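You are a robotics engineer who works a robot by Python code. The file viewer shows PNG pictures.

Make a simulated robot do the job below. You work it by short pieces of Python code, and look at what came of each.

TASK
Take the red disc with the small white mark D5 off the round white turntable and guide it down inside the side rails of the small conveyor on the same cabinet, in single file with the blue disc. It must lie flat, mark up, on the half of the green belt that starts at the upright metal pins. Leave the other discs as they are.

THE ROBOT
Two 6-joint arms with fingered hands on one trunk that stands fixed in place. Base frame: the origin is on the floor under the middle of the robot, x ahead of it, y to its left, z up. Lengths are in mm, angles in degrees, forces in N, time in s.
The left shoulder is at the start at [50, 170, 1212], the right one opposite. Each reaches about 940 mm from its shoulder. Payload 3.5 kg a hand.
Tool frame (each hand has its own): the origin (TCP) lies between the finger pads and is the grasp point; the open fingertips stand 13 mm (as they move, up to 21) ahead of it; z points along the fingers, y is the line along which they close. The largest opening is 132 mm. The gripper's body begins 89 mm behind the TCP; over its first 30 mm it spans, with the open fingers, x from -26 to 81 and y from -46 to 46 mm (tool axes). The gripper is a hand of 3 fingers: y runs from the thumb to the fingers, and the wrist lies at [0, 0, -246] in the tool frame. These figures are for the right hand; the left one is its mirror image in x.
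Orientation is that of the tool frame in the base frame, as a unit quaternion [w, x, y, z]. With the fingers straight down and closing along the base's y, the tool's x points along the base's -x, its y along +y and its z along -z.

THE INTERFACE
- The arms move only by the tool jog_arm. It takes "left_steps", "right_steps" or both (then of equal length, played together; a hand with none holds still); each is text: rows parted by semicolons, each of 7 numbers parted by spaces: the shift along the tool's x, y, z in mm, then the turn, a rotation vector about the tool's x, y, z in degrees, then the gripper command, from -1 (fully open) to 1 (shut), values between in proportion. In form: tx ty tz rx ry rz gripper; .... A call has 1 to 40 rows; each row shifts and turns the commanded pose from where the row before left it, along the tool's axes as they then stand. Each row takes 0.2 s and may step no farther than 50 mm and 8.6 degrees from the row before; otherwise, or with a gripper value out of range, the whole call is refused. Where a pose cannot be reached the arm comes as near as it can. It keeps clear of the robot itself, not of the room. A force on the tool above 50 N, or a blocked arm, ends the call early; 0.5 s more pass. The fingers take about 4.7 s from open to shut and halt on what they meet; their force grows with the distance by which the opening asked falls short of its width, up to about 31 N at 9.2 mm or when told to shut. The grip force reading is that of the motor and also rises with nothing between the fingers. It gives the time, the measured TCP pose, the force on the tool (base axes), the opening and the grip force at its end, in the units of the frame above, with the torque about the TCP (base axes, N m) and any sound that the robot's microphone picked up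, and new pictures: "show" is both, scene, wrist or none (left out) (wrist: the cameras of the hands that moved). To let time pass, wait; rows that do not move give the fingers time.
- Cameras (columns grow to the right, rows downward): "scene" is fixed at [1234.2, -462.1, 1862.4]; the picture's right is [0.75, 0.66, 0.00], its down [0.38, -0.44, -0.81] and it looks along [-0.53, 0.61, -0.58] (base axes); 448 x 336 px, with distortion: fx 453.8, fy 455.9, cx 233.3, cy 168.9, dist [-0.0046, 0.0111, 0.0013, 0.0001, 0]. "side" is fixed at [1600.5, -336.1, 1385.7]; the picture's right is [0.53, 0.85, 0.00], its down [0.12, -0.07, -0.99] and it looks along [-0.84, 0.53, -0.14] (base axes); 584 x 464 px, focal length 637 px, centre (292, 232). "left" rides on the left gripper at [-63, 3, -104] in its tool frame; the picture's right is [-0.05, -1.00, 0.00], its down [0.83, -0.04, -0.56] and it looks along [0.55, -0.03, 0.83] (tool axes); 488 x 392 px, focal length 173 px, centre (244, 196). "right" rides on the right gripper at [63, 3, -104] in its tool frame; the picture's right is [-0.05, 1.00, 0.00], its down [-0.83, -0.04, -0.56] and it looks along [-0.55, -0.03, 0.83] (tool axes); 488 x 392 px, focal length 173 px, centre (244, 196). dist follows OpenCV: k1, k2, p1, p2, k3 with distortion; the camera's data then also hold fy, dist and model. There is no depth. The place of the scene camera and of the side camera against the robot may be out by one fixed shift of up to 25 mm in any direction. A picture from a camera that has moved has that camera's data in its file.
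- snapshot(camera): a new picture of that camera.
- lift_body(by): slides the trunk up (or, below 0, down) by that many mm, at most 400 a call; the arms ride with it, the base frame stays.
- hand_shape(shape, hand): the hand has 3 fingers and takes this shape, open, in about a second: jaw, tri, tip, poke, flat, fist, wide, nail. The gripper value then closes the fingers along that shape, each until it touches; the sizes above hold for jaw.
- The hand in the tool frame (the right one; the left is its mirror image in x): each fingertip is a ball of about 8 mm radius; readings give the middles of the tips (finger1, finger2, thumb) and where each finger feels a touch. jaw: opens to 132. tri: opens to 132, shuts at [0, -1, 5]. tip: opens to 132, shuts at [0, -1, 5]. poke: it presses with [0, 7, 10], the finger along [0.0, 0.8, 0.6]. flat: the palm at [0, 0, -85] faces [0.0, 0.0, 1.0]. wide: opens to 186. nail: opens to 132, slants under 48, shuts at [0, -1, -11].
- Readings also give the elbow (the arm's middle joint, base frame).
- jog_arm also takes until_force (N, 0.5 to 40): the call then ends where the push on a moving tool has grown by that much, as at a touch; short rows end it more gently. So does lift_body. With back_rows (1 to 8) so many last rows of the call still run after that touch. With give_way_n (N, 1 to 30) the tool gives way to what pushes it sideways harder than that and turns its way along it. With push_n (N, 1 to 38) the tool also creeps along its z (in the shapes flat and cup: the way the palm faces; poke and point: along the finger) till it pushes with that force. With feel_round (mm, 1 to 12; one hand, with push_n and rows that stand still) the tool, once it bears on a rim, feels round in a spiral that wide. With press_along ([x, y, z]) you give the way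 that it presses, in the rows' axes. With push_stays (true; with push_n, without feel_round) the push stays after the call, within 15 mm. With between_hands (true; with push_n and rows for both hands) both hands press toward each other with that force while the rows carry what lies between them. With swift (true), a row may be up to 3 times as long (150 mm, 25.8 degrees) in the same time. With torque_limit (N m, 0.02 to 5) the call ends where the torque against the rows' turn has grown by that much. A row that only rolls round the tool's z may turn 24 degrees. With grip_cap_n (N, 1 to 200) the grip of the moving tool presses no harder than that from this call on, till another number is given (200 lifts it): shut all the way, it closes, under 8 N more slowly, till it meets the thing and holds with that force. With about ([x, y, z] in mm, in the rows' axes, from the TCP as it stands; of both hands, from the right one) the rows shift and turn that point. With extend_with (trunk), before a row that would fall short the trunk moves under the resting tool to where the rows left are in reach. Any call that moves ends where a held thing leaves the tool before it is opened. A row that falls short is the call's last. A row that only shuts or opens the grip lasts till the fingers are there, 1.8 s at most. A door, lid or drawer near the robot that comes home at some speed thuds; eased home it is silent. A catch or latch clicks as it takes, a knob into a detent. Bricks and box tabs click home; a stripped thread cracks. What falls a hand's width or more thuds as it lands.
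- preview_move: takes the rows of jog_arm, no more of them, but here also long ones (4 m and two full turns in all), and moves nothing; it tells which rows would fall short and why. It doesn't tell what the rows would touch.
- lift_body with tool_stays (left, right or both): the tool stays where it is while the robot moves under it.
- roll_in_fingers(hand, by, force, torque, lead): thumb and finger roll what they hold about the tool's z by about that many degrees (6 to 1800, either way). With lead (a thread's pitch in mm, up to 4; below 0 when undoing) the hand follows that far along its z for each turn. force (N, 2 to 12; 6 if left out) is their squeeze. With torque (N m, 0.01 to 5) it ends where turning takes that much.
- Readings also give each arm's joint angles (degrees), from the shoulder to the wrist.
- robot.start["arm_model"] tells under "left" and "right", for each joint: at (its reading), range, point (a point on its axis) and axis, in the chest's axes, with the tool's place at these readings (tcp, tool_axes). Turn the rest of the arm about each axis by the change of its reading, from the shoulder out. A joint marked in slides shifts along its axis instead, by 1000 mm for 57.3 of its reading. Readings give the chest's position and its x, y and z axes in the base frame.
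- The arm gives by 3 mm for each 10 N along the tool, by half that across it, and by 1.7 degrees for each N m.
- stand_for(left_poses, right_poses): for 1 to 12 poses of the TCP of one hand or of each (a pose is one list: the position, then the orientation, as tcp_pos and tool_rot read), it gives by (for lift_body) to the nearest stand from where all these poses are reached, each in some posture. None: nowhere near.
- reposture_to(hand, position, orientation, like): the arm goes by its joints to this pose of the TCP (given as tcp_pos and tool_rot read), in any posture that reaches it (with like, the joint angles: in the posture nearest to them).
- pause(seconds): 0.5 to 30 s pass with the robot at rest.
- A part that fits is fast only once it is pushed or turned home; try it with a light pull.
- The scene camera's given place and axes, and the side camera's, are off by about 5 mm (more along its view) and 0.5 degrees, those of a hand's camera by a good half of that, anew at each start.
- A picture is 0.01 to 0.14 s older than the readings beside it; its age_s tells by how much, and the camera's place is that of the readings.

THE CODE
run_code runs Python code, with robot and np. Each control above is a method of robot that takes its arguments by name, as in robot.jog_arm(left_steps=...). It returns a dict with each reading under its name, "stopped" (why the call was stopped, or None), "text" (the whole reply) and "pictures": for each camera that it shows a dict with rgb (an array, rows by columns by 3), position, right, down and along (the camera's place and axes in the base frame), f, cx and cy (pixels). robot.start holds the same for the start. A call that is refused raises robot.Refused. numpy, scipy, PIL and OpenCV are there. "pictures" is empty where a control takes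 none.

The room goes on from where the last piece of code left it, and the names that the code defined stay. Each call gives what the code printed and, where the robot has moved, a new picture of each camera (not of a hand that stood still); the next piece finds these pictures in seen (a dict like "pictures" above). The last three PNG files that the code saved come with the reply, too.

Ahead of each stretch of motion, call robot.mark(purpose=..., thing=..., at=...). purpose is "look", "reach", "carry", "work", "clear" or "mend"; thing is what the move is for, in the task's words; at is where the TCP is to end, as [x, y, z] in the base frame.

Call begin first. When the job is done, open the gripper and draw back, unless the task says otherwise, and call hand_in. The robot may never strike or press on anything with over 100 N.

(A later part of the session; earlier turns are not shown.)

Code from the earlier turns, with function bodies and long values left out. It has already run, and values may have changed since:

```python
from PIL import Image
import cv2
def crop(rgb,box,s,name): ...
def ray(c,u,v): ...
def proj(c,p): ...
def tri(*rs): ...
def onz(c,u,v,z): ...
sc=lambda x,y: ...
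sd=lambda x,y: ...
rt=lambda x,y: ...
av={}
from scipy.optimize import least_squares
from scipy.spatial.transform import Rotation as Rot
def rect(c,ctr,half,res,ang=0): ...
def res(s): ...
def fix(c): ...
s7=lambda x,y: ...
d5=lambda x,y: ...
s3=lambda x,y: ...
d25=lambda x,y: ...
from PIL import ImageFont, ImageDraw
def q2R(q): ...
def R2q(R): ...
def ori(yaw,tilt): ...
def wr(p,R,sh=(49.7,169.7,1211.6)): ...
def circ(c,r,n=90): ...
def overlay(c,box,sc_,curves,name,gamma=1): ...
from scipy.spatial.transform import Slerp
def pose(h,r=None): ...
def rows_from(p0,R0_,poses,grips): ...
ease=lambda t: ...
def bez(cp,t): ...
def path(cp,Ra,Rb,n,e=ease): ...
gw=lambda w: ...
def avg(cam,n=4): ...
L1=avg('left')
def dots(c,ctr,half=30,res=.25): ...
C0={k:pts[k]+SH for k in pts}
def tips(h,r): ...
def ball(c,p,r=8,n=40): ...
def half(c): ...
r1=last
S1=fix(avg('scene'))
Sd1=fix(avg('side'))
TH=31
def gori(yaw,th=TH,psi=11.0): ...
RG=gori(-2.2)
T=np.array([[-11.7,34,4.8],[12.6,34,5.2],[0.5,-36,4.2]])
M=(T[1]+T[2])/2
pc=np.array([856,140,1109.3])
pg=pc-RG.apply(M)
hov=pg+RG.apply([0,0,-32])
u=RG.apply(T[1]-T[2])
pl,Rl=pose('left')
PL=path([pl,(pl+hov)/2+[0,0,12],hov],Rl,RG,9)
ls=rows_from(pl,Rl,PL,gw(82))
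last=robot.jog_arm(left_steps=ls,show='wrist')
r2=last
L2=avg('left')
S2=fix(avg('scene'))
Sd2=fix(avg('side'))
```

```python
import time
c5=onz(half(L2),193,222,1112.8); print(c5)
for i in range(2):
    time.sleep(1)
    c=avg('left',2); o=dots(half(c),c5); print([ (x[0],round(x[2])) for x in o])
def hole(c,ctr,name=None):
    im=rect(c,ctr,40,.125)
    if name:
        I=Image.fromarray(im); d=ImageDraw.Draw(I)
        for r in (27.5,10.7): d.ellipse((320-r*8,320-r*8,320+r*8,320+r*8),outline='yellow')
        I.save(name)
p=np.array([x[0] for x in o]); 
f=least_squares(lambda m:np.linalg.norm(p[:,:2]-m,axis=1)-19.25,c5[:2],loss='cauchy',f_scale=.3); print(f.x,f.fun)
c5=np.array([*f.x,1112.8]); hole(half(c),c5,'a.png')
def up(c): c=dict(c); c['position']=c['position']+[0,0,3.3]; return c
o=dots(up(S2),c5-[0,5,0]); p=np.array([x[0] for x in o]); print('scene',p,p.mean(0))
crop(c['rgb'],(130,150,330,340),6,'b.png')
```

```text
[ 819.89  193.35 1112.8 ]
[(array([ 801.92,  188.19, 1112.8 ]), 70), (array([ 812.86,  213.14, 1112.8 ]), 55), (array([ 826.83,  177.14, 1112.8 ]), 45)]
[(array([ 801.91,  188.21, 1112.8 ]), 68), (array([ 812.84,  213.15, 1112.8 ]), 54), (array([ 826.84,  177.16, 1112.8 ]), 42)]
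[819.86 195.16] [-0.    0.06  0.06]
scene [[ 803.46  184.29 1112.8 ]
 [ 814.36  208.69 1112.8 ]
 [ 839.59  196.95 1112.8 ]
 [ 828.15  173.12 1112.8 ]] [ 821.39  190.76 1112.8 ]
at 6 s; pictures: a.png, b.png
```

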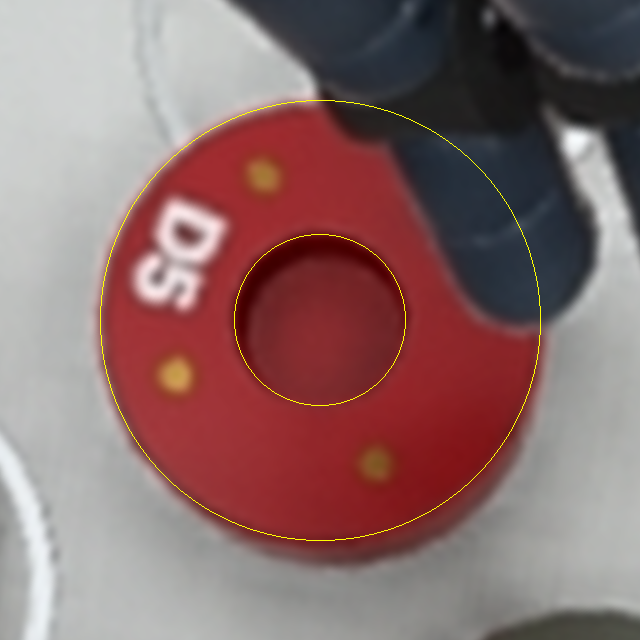

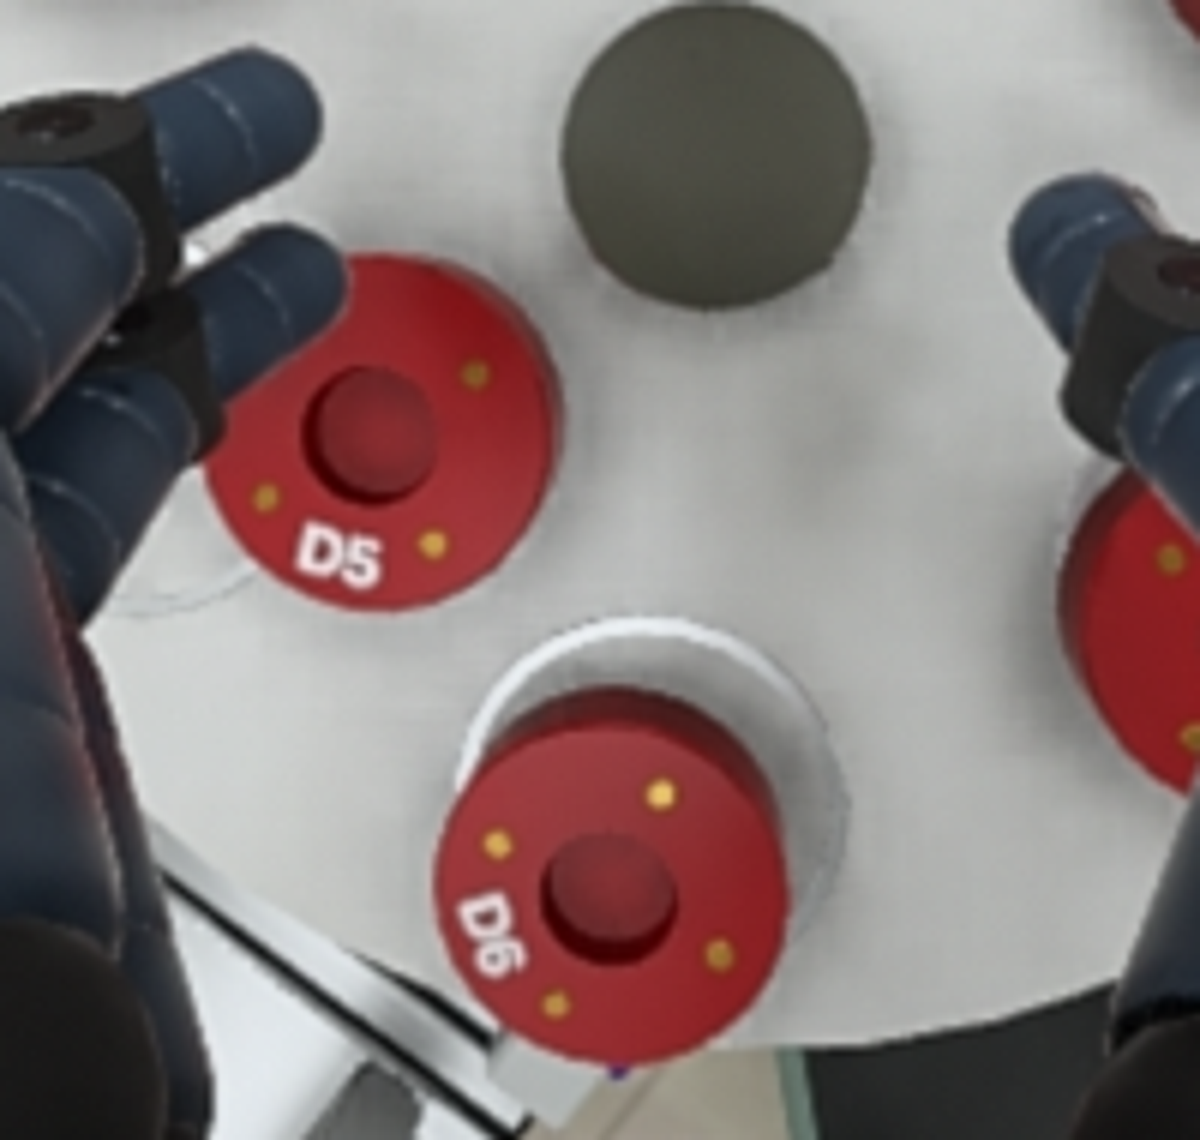

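```python
RG=gori(1.7,24,10.3); print(RG.apply(T-M))
pc=np.array([821,193,1110.3]); pg=pc-RG.apply(M); pre=pg+[-1,0,6]
print(pg,wr(pg,RG),wr(pre,RG))
pl,Rl=pose('left')
sl=Slerp([0,1],Rot.concatenate([Rl,RG]))
cp=[pl,[815,192,1150],pre+[-10,0,36],pre+[-6,0,22],pre]
n=12
PL=[(bez(cp,ease(t)),sl(ease(min(1,t*1.4)))) for t in np.arange(1,n+1)/n]
Tn=np.array(last['left_fingertips'])
for p,R in PL:
    tp=p+R.apply(Tn); rad=np.linalg.norm(tp[:,:2]-pc[:2],axis=1)
    print(p,wr(p,R)[1].round(0),np.hypot(np.clip(rad-27.5,0,None),np.clip(tp[:,2]-1112.8,0,None))-8)
ls=rows_from(pl,Rl,PL,gw(82))
pv=robot.preview_move(left_steps=ls)['text']; print(pv)
clear=min((np.hypot(np.clip(np.linalg.norm((p+R.apply(Tn))[:,:2]-pc[:2],axis=1)-27.5,0,None),np.clip((p+R.apply(Tn))[:,2]-1112.8,0,None))-8).min() for p,R in PL)
if 'every row' in pv and clear>8:
    robot.mark(purpose='reach',thing='red disc with the mark D5',at=pg.tolist())
    last=robot.jog_arm(left_steps=ls,show='wrist'); print(last['text']); r3=last
    L3=avg('left'); Sd3=up(fix(avg('side')))
    o=dots(half(L3),c5); p=np.array([x[0] for x in o]); print(p.mean(0),np.linalg.norm(p-p.mean(0),axis=1)); print(tips('left',last))
    cc=p.mean(0)
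    overlay(half(L3),(130,110,370,260),6,[(ball(L3,t),'yellow') for t in tips('left',last)],'a.png',.8)
    overlay(Sd3,(250,275,360,355),12,[(ball(Sd3,t,n=20),'yellow') for t in tips('left',last)],'b.png',.6)
```

```text
[[ 21.23  31.82   9.76]
 [ -0.57  35.52  -0.33]
 [  0.57 -35.52   0.33]]
[ 825.14  192.94 1117.29] (array([ 725.13,  189.97, 1342.02]), np.float64(688.2042832087297)) (array([ 724.13,  189.97, 1348.02]), np.float64(688.3867470599314))
[ 842.06  144.16 1147.34] 684.0 [35.46 19.87 67.6 ]
[ 836.52  153.95 1148.12] 682.0 [34.3  20.64 58.44]
[ 829.81  165.86 1149.42] 679.0 [34.69 21.94 48.29]
[ 823.84  176.66 1150.82] 678.0 [36.1  23.86 40.39]
[ 819.75  184.61 1151.47] 680.0 [37.47 26.8  35.34]
[ 817.87  189.41 1150.45] 682.0 [37.42 28.2  31.64]
[ 817.84  191.76 1147.24] 685.0 [35.17 26.9  27.76]
[ 819.02  192.65 1142.01] 687.0 [31.1  23.44 23.28]
[ 820.74  192.89 1135.66] 688.0 [26.39 19.3  18.92]
[ 822.44  192.93 1129.52] 688.0 [22.38 16.09 15.8 ]
[ 823.68  192.94 1125.  ] 688.0 [19.93 14.53 14.39]
[ 824.14  192.94 1123.29] 688.0 [19.15 14.16 14.09]
every row is in reach
left fingertips at the last pose, as now bent (base frame): [[842.0, 239.0, 1125.0], [820.0, 242.0, 1116.0], [818.0, 144.0, 1114.0]]
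t: 9.1
left_tcp_pos: [823.3, 193.4, 1122.2]
left_tool_rot: [0.209, 0.072, 0.975, 0.022]
left_force: [-0.6, 0.1, 0.6]
left_wrist_torque: [0.0, -0.02, -0.01]
left_grip_width: 79.1
left_gripper_force: 0.1
left_shape: jaw
left_fingertips: [[-11.5, 47.9, 4.6], [12.9, 47.9, 5.3], [0.5, -50.0, 4.2]]
left_joint angles: [1.7, 101.4, 0.0, 15.2, -0.1, -77.1, 79.9]
left_elbow: [624.0, 187.3, 1329.4]
right_tcp_pos: [656.4, -114.0, 1255.1]
right_tool_rot: [0.005, -0.001, 1.0, 0.0]
right_force: [-0.1, -0.8, -0.7]
right_wrist_torque: [0.02, 0.01, 0.03]
right_grip_width: 132.1
right_gripper_force: 0.0
right_shape: jaw
right_fingertips: [[12.4, 74.4, 5.0], [-12.4, 73.7, 5.0], [-0.6, -74.5, 4.3]]
right_joint angles: [-5.3, 115.7, 0.0, 14.4, 0.0, -115.0, -84.8]
right_elbow: [562.6, -121.5, 1459.3]
left joints allow a turn about the tool's z of: [250.0, -90.0]
trunk travel left (down, up): [-697.0, 13.0]
chest position: [0.2, -0.2, 1210.8]
chest axes: [[1.0, 0.0, -0.0004], [0.0, 1.0, -0.0001], [0.0004, 0.0001, 1.0]]
[ 819.77  194.26 1112.8 ] [19.15 19.14 19.19 19.24]
[[ 841.85  239.1  1126.15]
 [ 820.12  242.75 1115.65]
 [ 818.01  144.1  1114.52]]
at 9 s; pictures: scene, left, side, a.png, b.png
```

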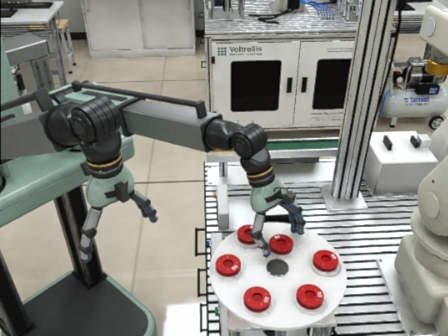

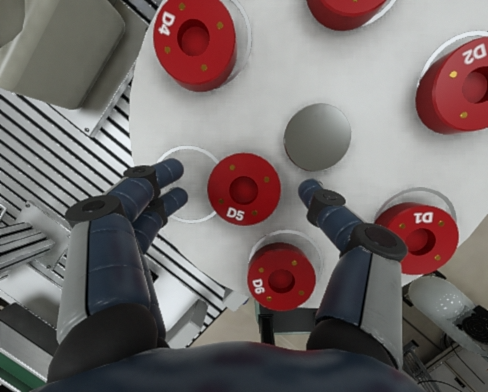

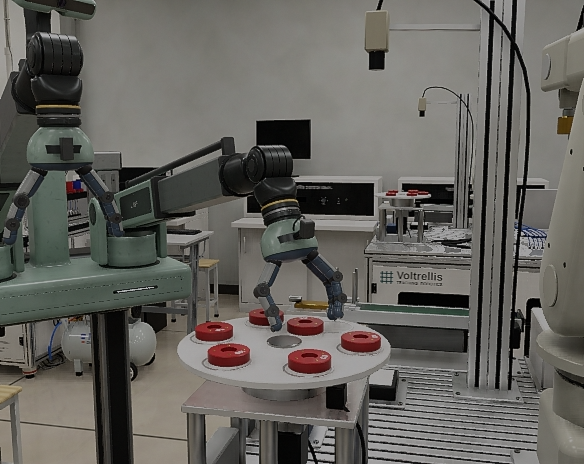

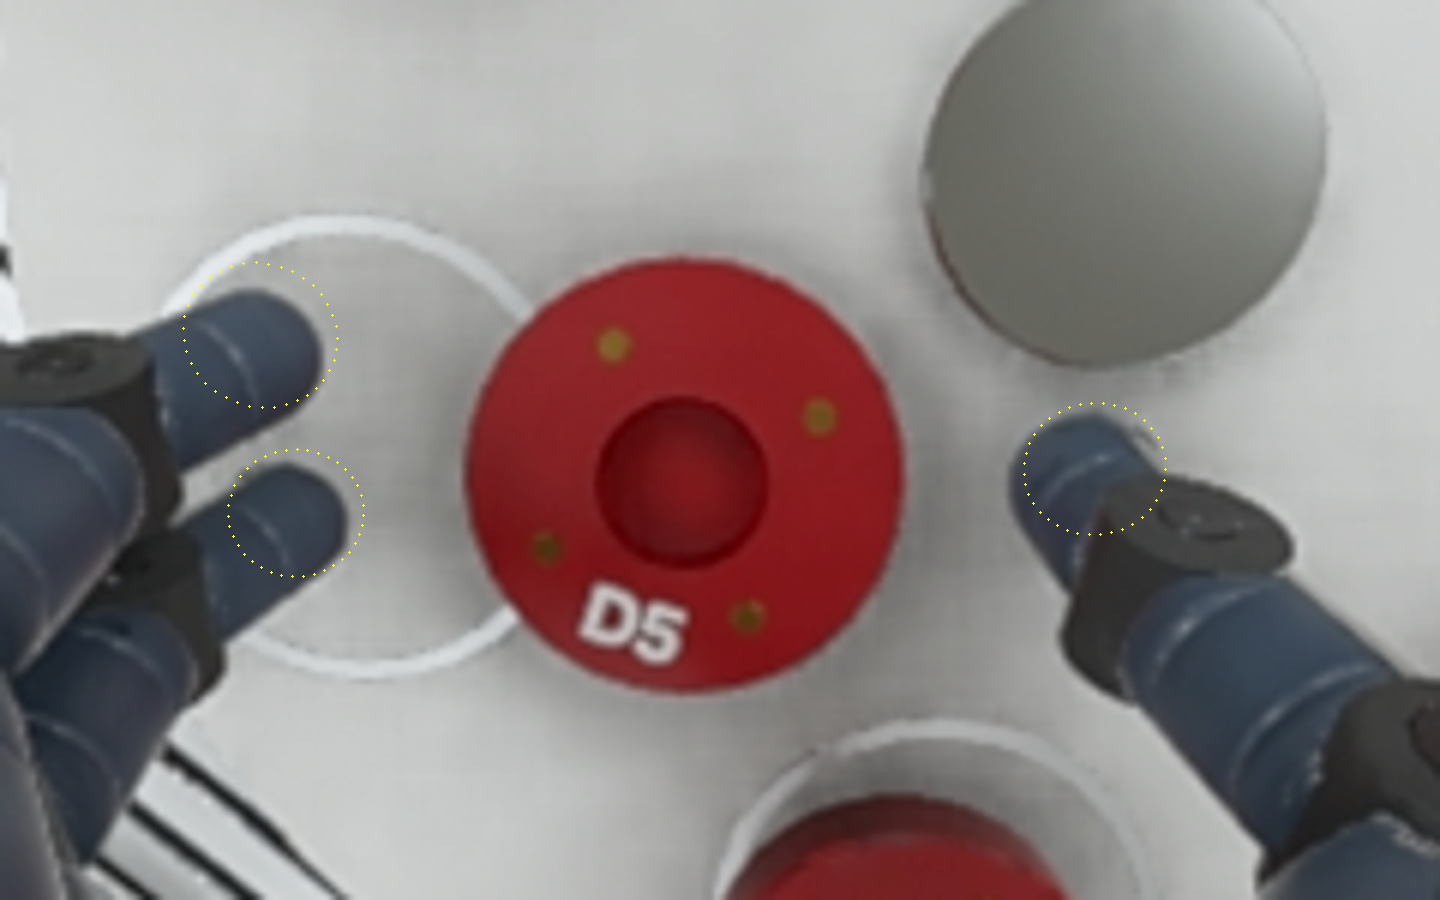

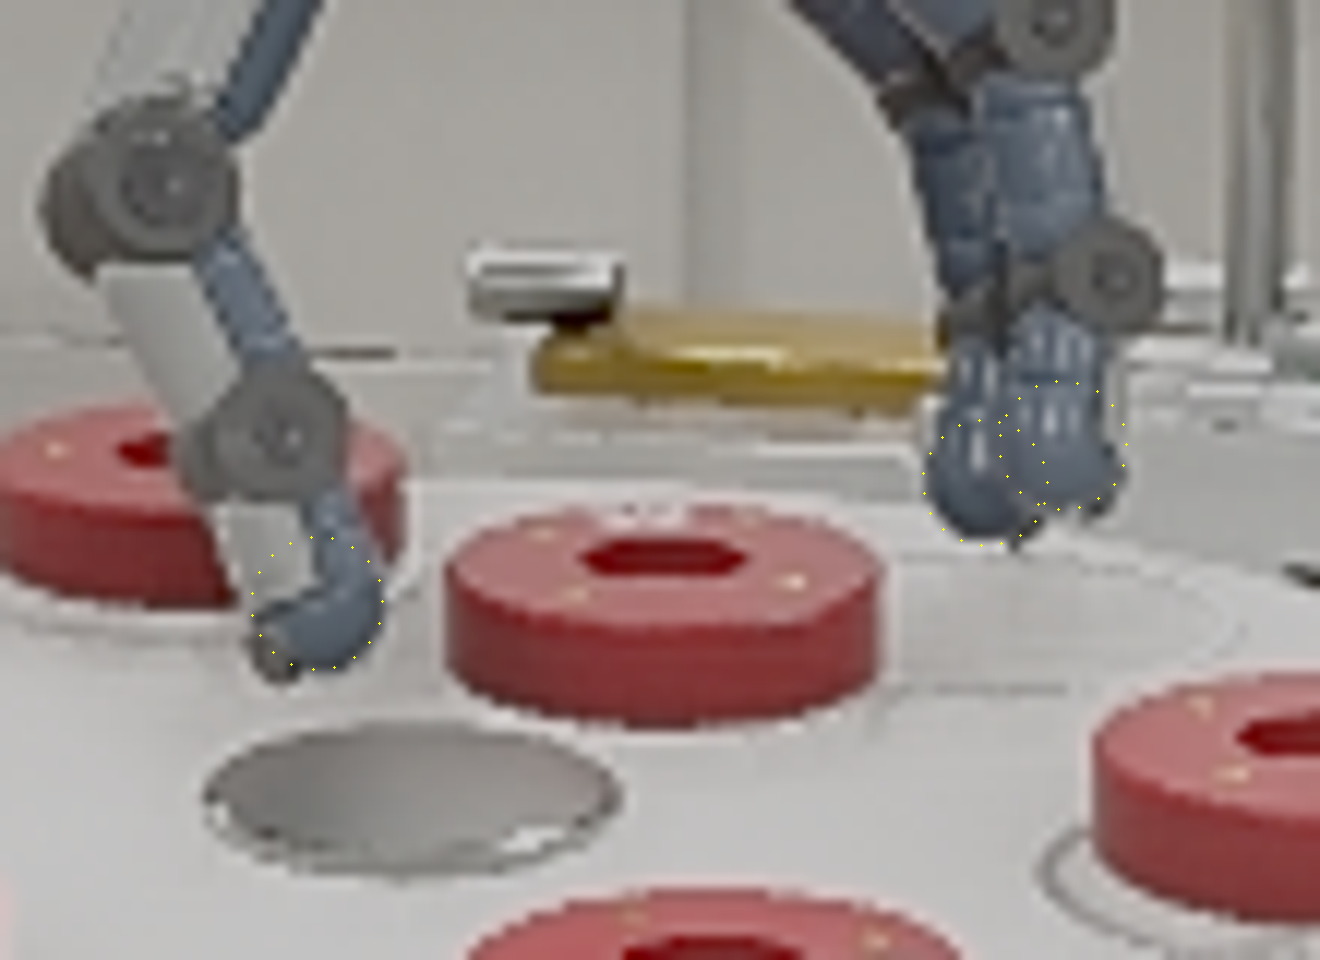

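```python
pl,Rl=pose('left')
dlt=np.array([1.7,-0.5,-5.2]); n=5
ls=rows_from(pl,Rl,[(pl+dlt*(i+1)/n,Rl) for i in range(n)],gw(66))
robot.mark(purpose='reach',thing='red disc with the mark D5',at=(pl+dlt).tolist())
last=robot.jog_arm(left_steps=ls,until_force=4,show='wrist')
def brief(r):
    print('\n'.join(l for l in r['text'].split('\n') if not l.startswith(('right','chest','trunk'))))
brief(last); print(tips('left',last))
Sd4=up(fix(avg('side')))
overlay(Sd4,(250,275,360,355),12,[(ball(Sd4,t,n=20),'yellow') for t in tips('left',last)]+[(circ([821,192.5,1112.8],27.5,50),'cyan'),(circ([821,192.5,1099.8],27.5,50),'cyan')],'b.png',.6)
```

```text
t: 10.4
left_tcp_pos: [825.1, 193.9, 1117.7]
left_tool_rot: [0.209, 0.072, 0.975, 0.021]
left_force: [-1.3, -0.9, 2.6]
left_wrist_torque: [-0.08, 0.04, -0.07]
left_grip_width: 65.6
left_gripper_force: 0.0
left_shape: jaw
left_fingertips: [[-12.2, 40.9, 5.3], [12.6, 41.1, 5.0], [0.7, -41.5, 4.2]]
left_touch: [-, -, [5.2, -46.7, 13.1]]
left_joint angles: [1.7, 101.0, 0.0, 15.2, 0.0, -76.7, 79.9]
left_elbow: [625.2, 186.1, 1323.7]
left joints allow a turn about the tool's z of: [250.0, -90.0]
[[ 843.67  232.58 1120.71]
 [ 821.19  236.47 1110.96]
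 [ 820.73  153.02 1110.64]]
at 10 s; pictures: scene, left, side, b.png
```

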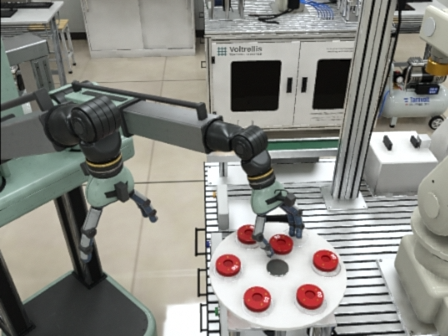

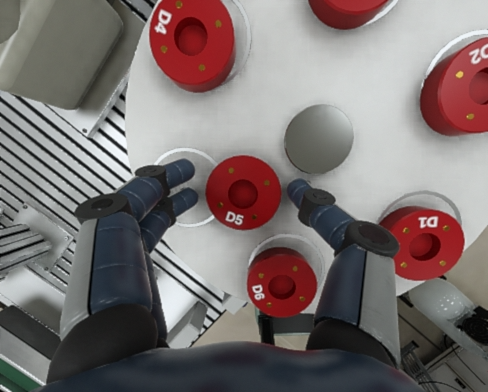

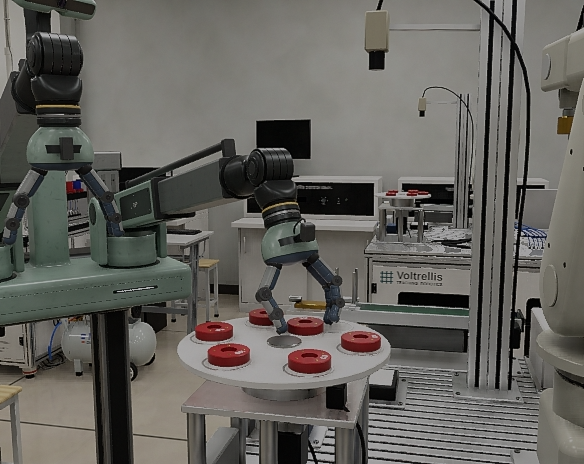

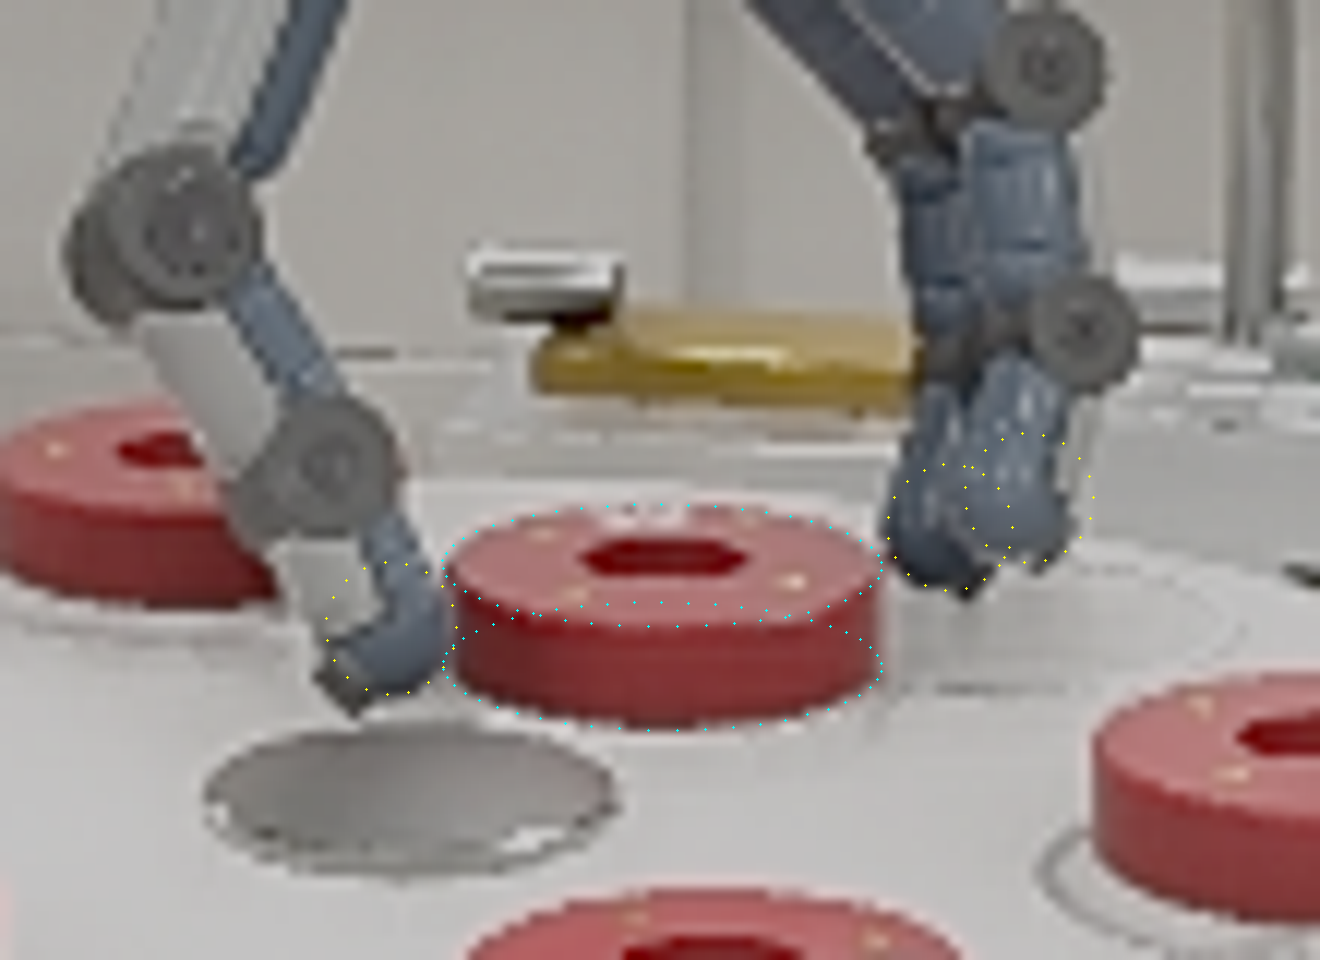

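```python
pl,Rl=pose('left'); GR=gw(47)
dlt=np.array([0,-1.2,0])
ls=rows_from(pl,Rl,[(pl+dlt,Rl)]*3,GR)
last=robot.jog_arm(left_steps=ls,show='wrist'); brief(last); print(tips('left',last))
Sd4=up(fix(avg('side'))); L5=avg('left'); r5=last
o=dots(half(L5),c5); p=np.array([x[0] for x in o]); print(p.mean(0),np.linalg.norm(p-p.mean(0),axis=1))
overlay(Sd4,(250,275,360,355),12,[(circ([821,192.5,1112.8],27.5,50),'cyan')],'b.png',.6)
overlay(half(L5),(150,120,350,260),6,[],'a.png',.8)
```

```text
t: 11.6
left_tcp_pos: [823.3, 192.3, 1117.8]
left_tool_rot: [0.209, 0.072, 0.975, 0.022]
left_force: [0.9, -0.5, 2.4]
left_mean force: [-0.06, -0.64, 2.15]
left_wrist_torque: [-0.01, -0.06, -0.01]
left_grip_width: 47.2
left_gripper_force: 14.2
left_shape: jaw
left_fingertips: [[-12.1, 25.5, 3.2], [11.8, 33.8, 5.5], [-0.1, -31.5, 2.8]]
left_touch: [[-8.0, 25.1, 11.1], [10.2, 28.8, 5.0], [2.1, -26.6, 3.4]]
left_joint angles: [1.6, 101.0, 0.0, 15.2, -0.1, -76.7, 80.0]
left_elbow: [625.6, 185.2, 1325.5]
left joints allow a turn about the tool's z of: [250.0, -90.0]
[[ 838.88  215.74 1121.64]
 [ 819.35  227.55 1110.48]
 [ 820.41  161.18 1112.99]]
[ 820.23  196.33 1112.8 ] [19.27 19.32 19.21 19.36]
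at 12 s; pictures: scene, left, side, b.png, a.png
```

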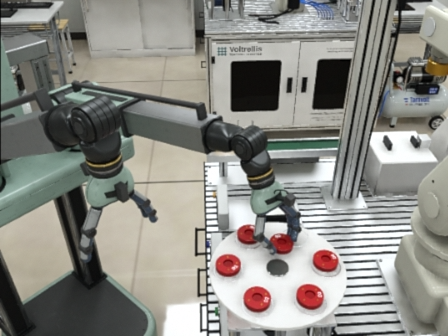

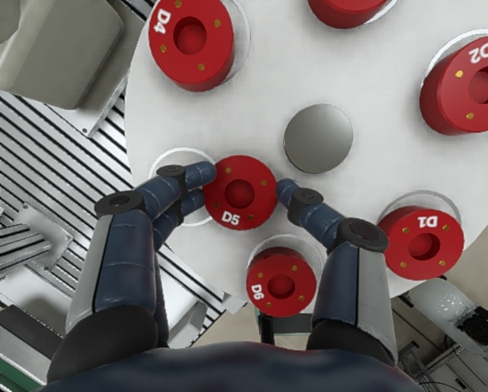

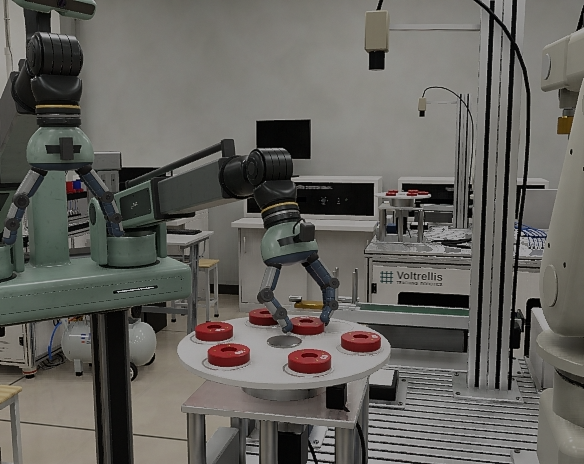

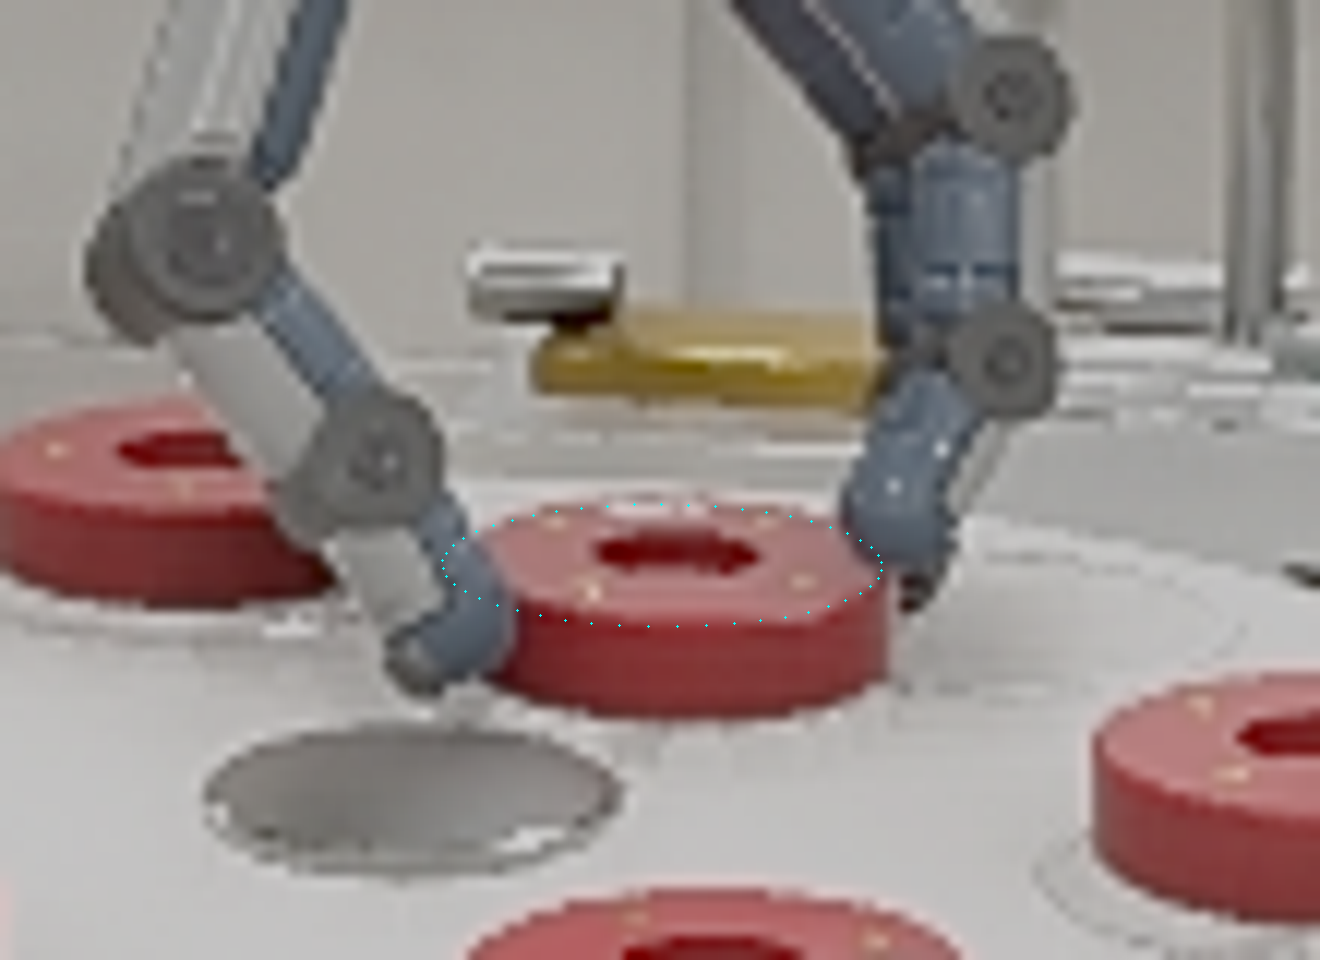

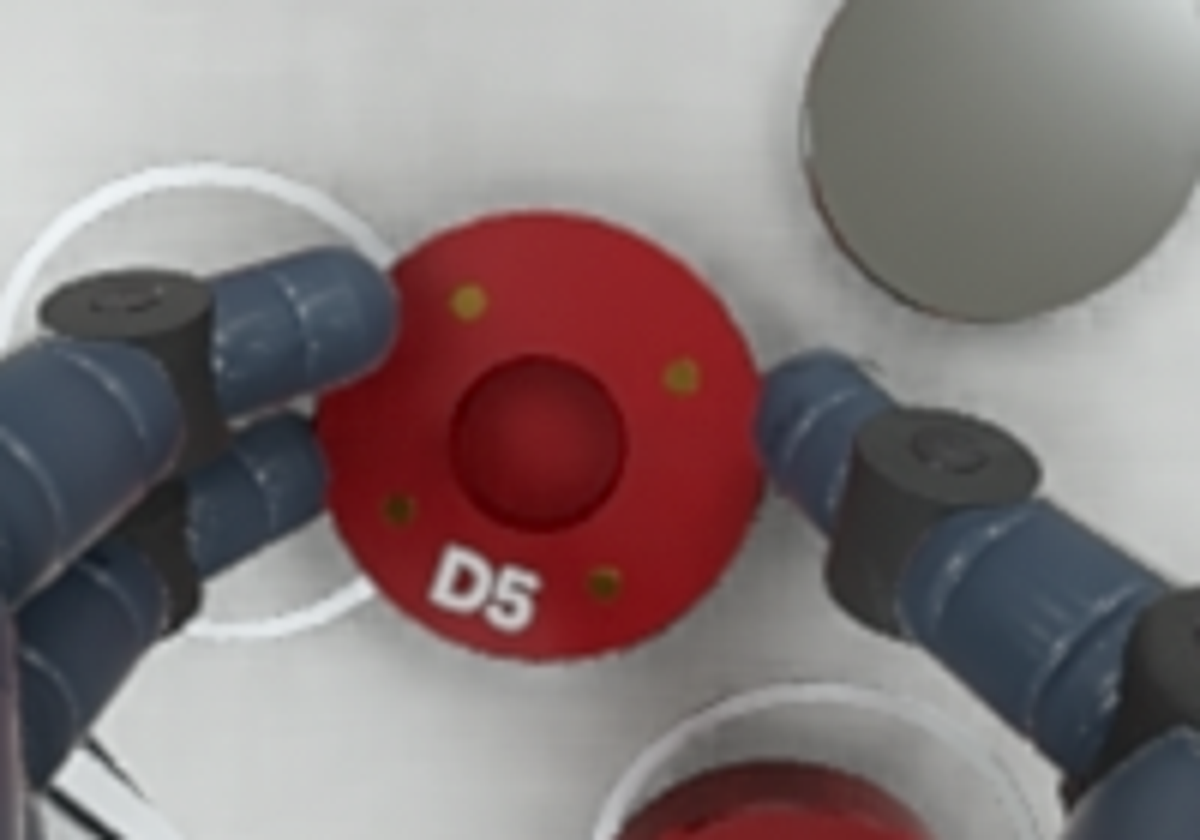

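```python
pl,Rl=pose('left')
ls=rows_from(pl,Rl,[(pl+[-z*.15,0,z],Rl) for z in (3,9,18,27,32)],GR)
robot.mark(purpose='carry',thing='red disc with the mark D5',at=(pl+[-4.8,0,32]).tolist())
last=robot.jog_arm(left_steps=ls,show='wrist'); brief(last); print(tips('left',last))
Sd6=up(fix(avg('side'))); L6=avg('left'); S6=up(fix(avg('scene'))); r6=last
dp=pose('left')[0]-pl
overlay(Sd6,(250,255,360,335),12,[(circ(np.array([821.3,194.4,1113.5])+dp,27.5,50),'cyan')],'b.png',.6)
overlay(half(L6),(150,120,350,260),6,[],'a.png',.8)
```

```text
t: 13.2
left_tcp_pos: [818.1, 190.8, 1148.4]
left_tool_rot: [0.209, 0.072, 0.975, 0.022]
left_force: [-0.3, 0.5, -0.9]
left_wrist_torque: [-0.02, 0.02, -0.01]
left_grip_width: 47.7
left_gripper_force: 3.7
left_shape: jaw
left_fingertips: [[-12.1, 28.1, 4.9], [12.2, 34.1, 6.0], [0.2, -33.3, 4.0]]
left_touch: [[-7.7, 25.4, 9.6], [10.4, 27.8, 6.3], [0.7, -27.4, 3.7]]
left_joint angles: [1.6, 103.7, 0.0, 15.3, -0.1, -79.4, 80.0]
left_elbow: [620.8, 188.5, 1352.0]
left joints allow a turn about the tool's z of: [250.0, -90.0]
[[ 834.72  216.83 1150.88]
 [ 814.03  226.42 1140.49]
 [ 815.19  157.96 1142.24]]
at 13 s; pictures: scene, left, side, b.png, a.png
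```

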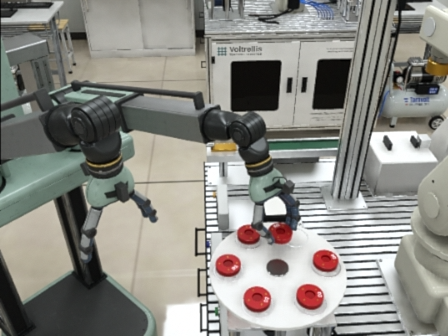

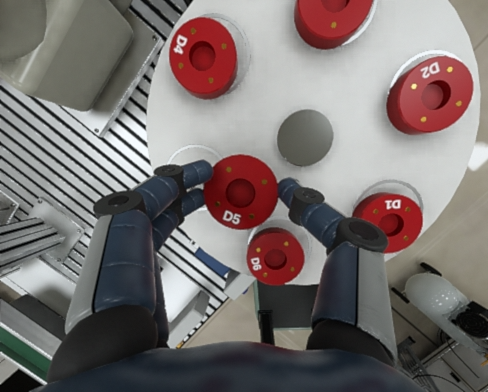

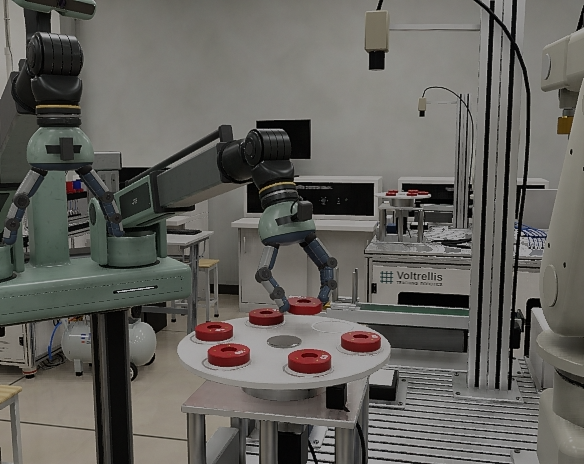

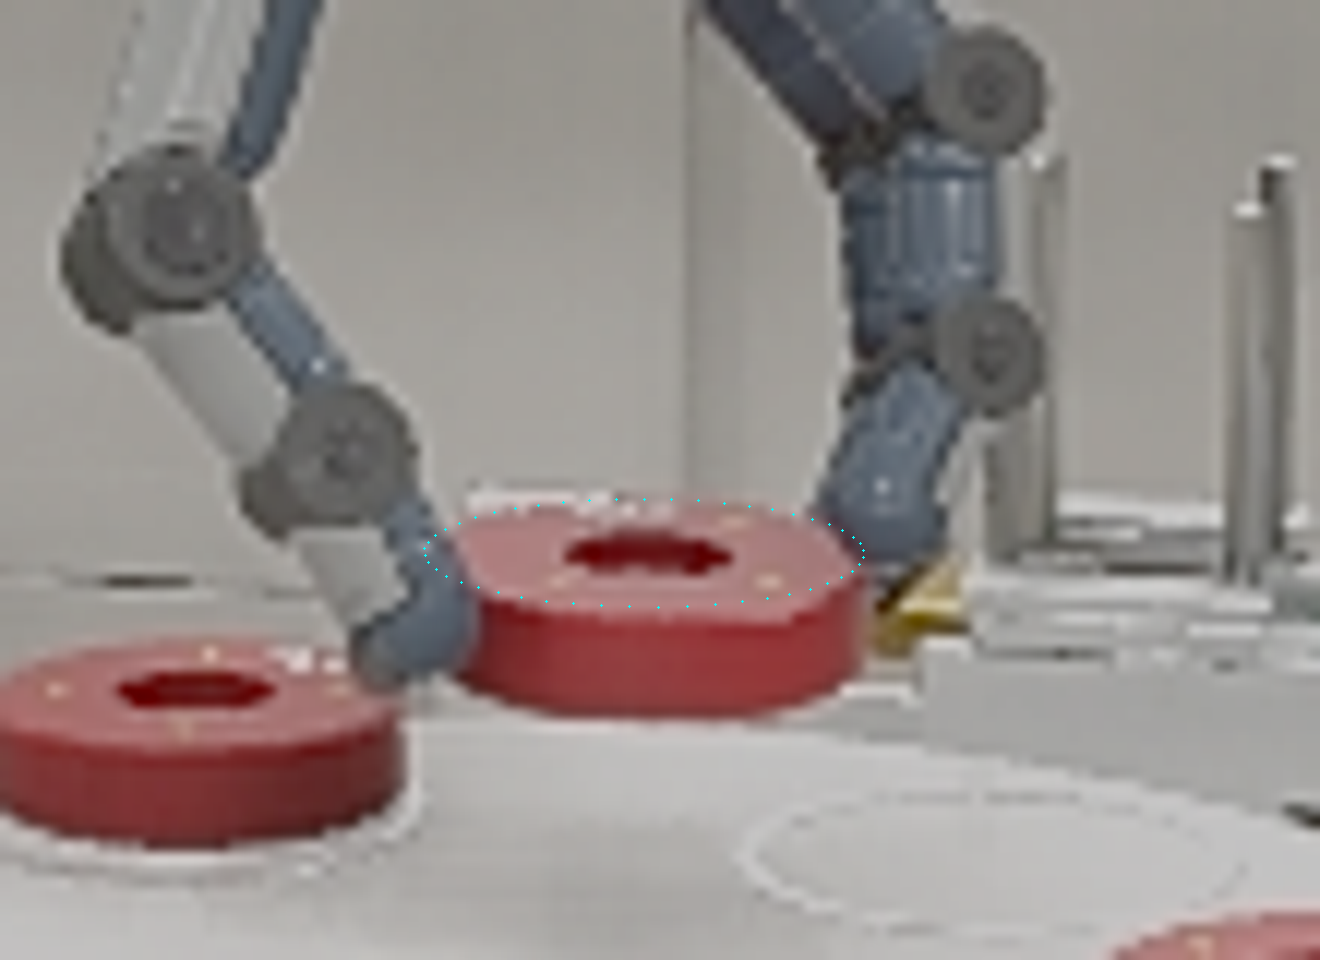

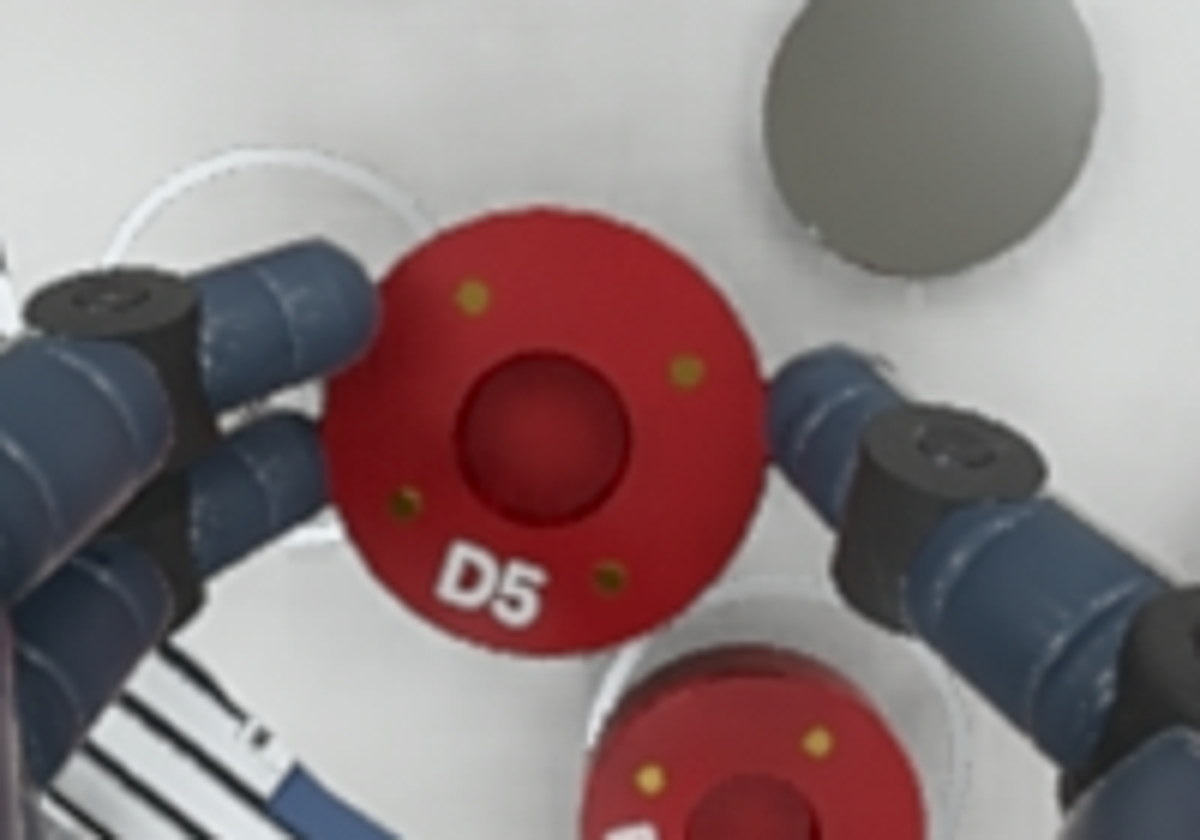

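```python
def heldpx(c,r):
    p,R=pose('left',r)
    o=dots(half(c),p+R.apply(held_t)); uv=np.array([x[1] for x in o]); m=uv.mean(0)
    return uv[np.argsort(np.arctan2(*(uv-m)[:,::-1].T))]
p5,R5=pose('left',r5); held_t=R5.inv().apply(np.array([820.23,196.33,1112.8])-p5)
a=heldpx(L6,r6)
last=robot.pause(seconds=1.0); brief(last)
L7=avg('left'); b=heldpx(L7,last); print(a,b-a)
crop(L7['rgb'],(0,150,200,392),5,'a.png')
crop(S6['rgb'],(200,110,350,180),10,'b.png')
```

```text
t: 14.2
left_tcp_pos: [818.2, 190.8, 1148.5]
left_tool_rot: [0.209, 0.072, 0.975, 0.022]
left_force: [0.4, -0.8, 0.5]
left_mean force: [-0.28, -0.04, -0.55]
left_wrist_torque: [0.01, -0.07, 0.0]
left_grip_width: 47.6
left_gripper_force: 3.1
left_shape: jaw
left_fingertips: [[-11.5, 27.1, 5.2], [12.2, 34.1, 6.0], [0.2, -33.3, 4.0]]
left_touch: [[-7.3, 25.5, 11.1], [10.1, 28.4, 6.5], [0.8, -27.1, 3.8]]
left_joint angles: [1.6, 103.7, 0.0, 15.3, -0.1, -79.4, 80.0]
left_elbow: [620.8, 188.5, 1352.0]
[[228.36 169.04]
 [263.88 181.48]
 [251.31 215.74]
 [217.25 203.45]] [[ 0.1  -0.07]
 [-0.24  0.26]
 [-0.48  0.05]
 [ 0.14 -0.03]]
at 14 s; pictures: scene, side, a.png, b.png
```

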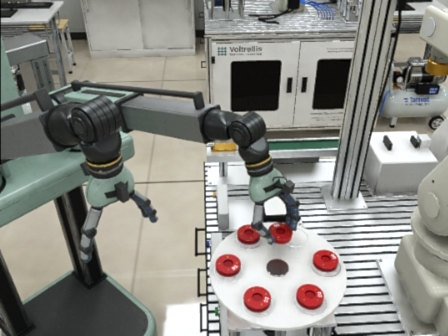

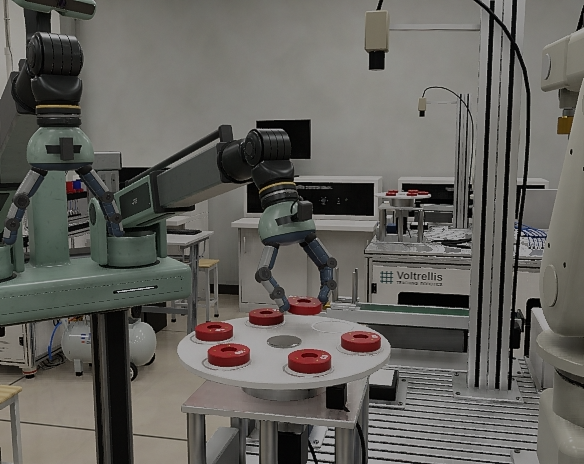

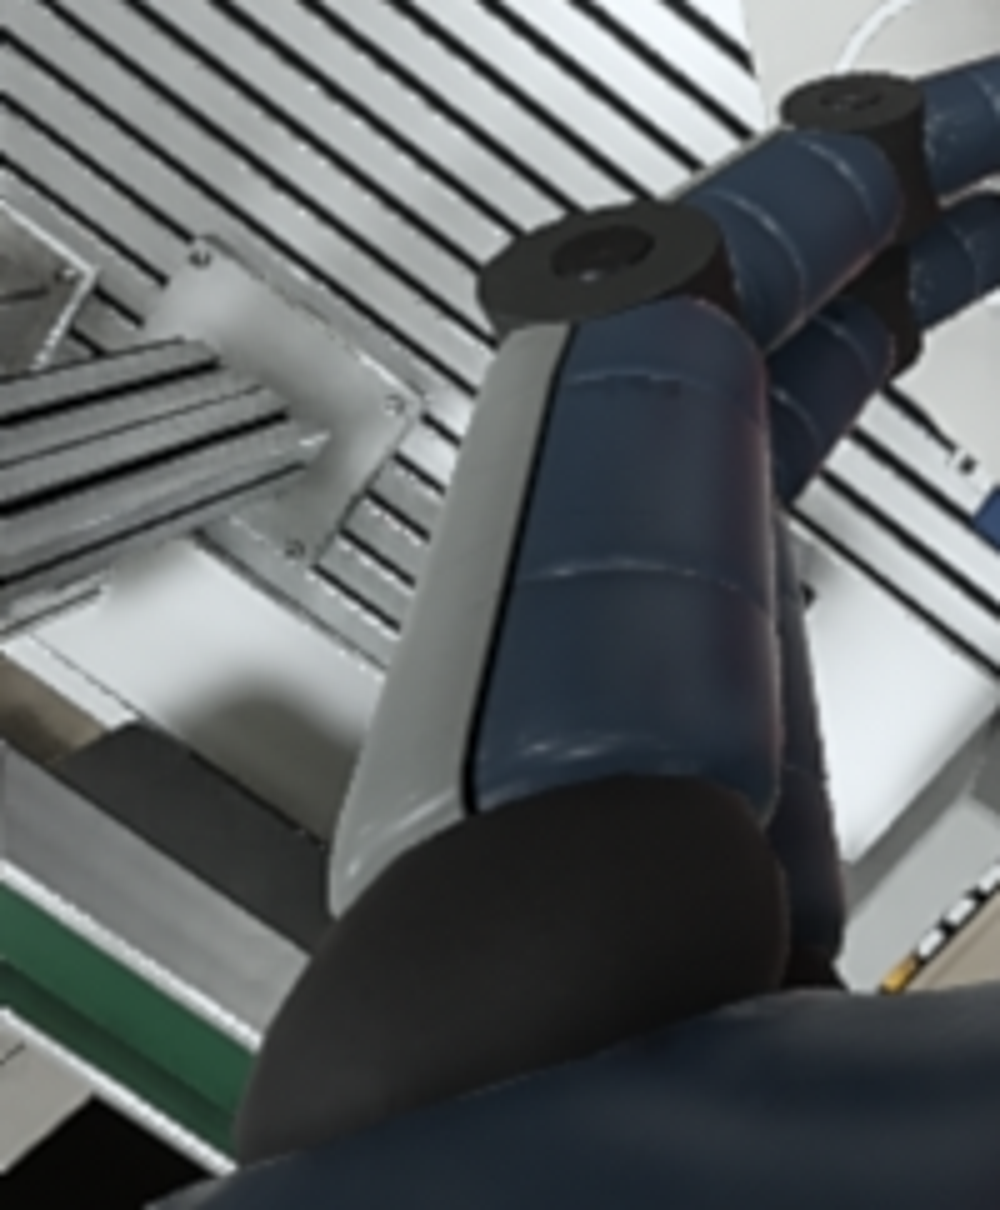

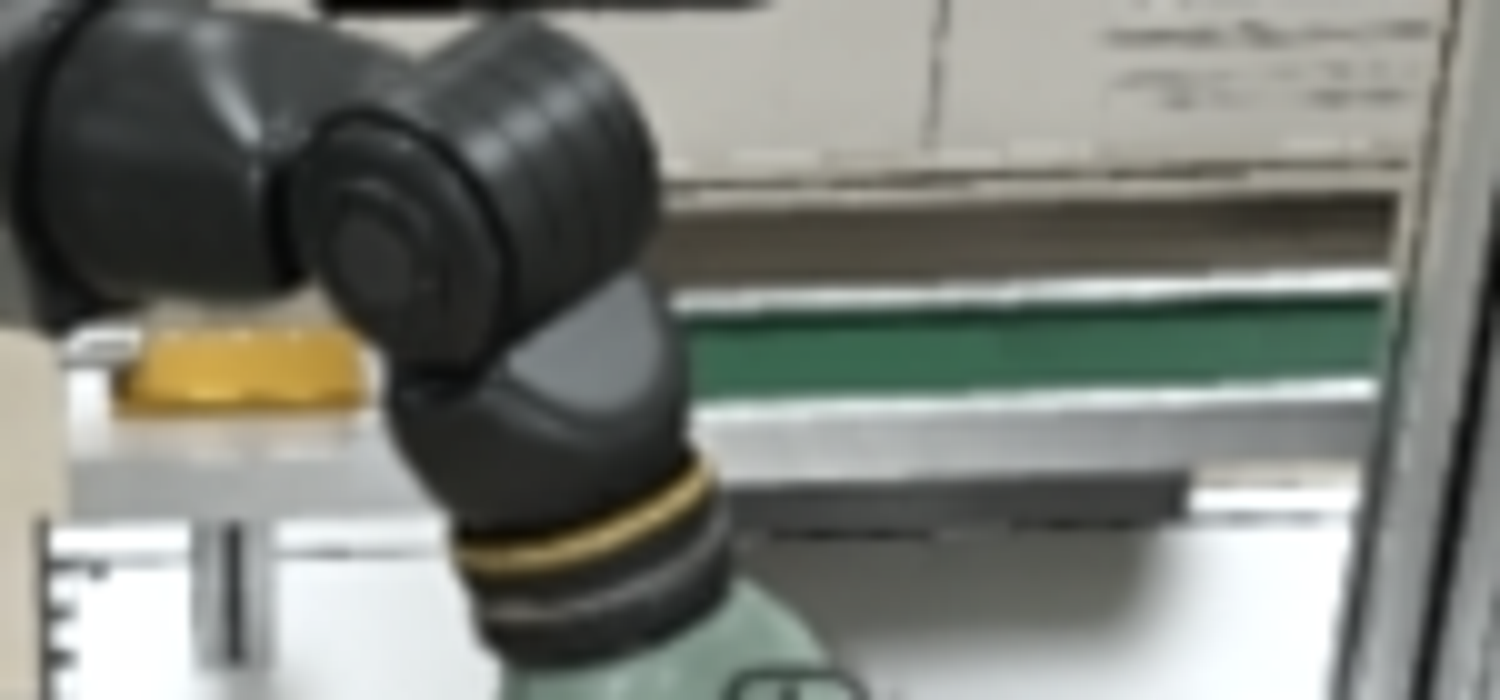

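```python
def ecc(A,B,c=(240,192),r=33):
    a=A['rgb'].astype(np.float32).sum(2); b=B['rgb'].astype(np.float32).sum(2)
    a=a[c[1]-50:c[1]+50,c[0]-50:c[0]+50]; b=b[c[1]-50:c[1]+50,c[0]-50:c[0]+50]
    m=np.zeros((100,100),np.uint8); cv2.circle(m,(50,50),r,255,-1)
    cc,W=cv2.findTransformECC(a,b,np.eye(2,3,dtype=np.float32),cv2.MOTION_AFFINE,(3,200,1e-7),m,1)
    return round(cc,4),((W[:,:2]-np.eye(2))*100).ravel(),W@[50,50,1]-50
print(ecc(L5,L6,r=29)); print(ecc(L6,L7,r=29)); L7b=avg('left'); print(ecc(L7,L7b,r=29))
Sd7=up(fix(avg('side')))
def pair(A,B,box,s,name,g=.7):
    ims=[np.array(Image.fromarray((255*(c['rgb']/255.)**g).astype(np.uint8)).crop(box).resize(((box[2]-box[0])*s,(box[3]-box[1])*s),Image.BICUBIC)) for c in (A,B)]
    Image.fromarray(np.hstack(ims)).save(name)
pair(L6,L7,(185,140,305,240),6,'a.png'); pair(Sd6,Sd7,(272,280,336,322),12,'b.png')
```

```text
(0.9927, array([ 0.55,  1.45, -1.37, -0.27]), array([ 0.68, -0.84]))
(0.993, array([ 0.07, -0.65,  1.61,  0.74]), array([-0.16,  0.02]))
(0.9997, array([ 0.  , -0.04, -0.04, -0.02]), array([ 0.01, -0.01]))
at 14 s; pictures: a.png, b.png
```

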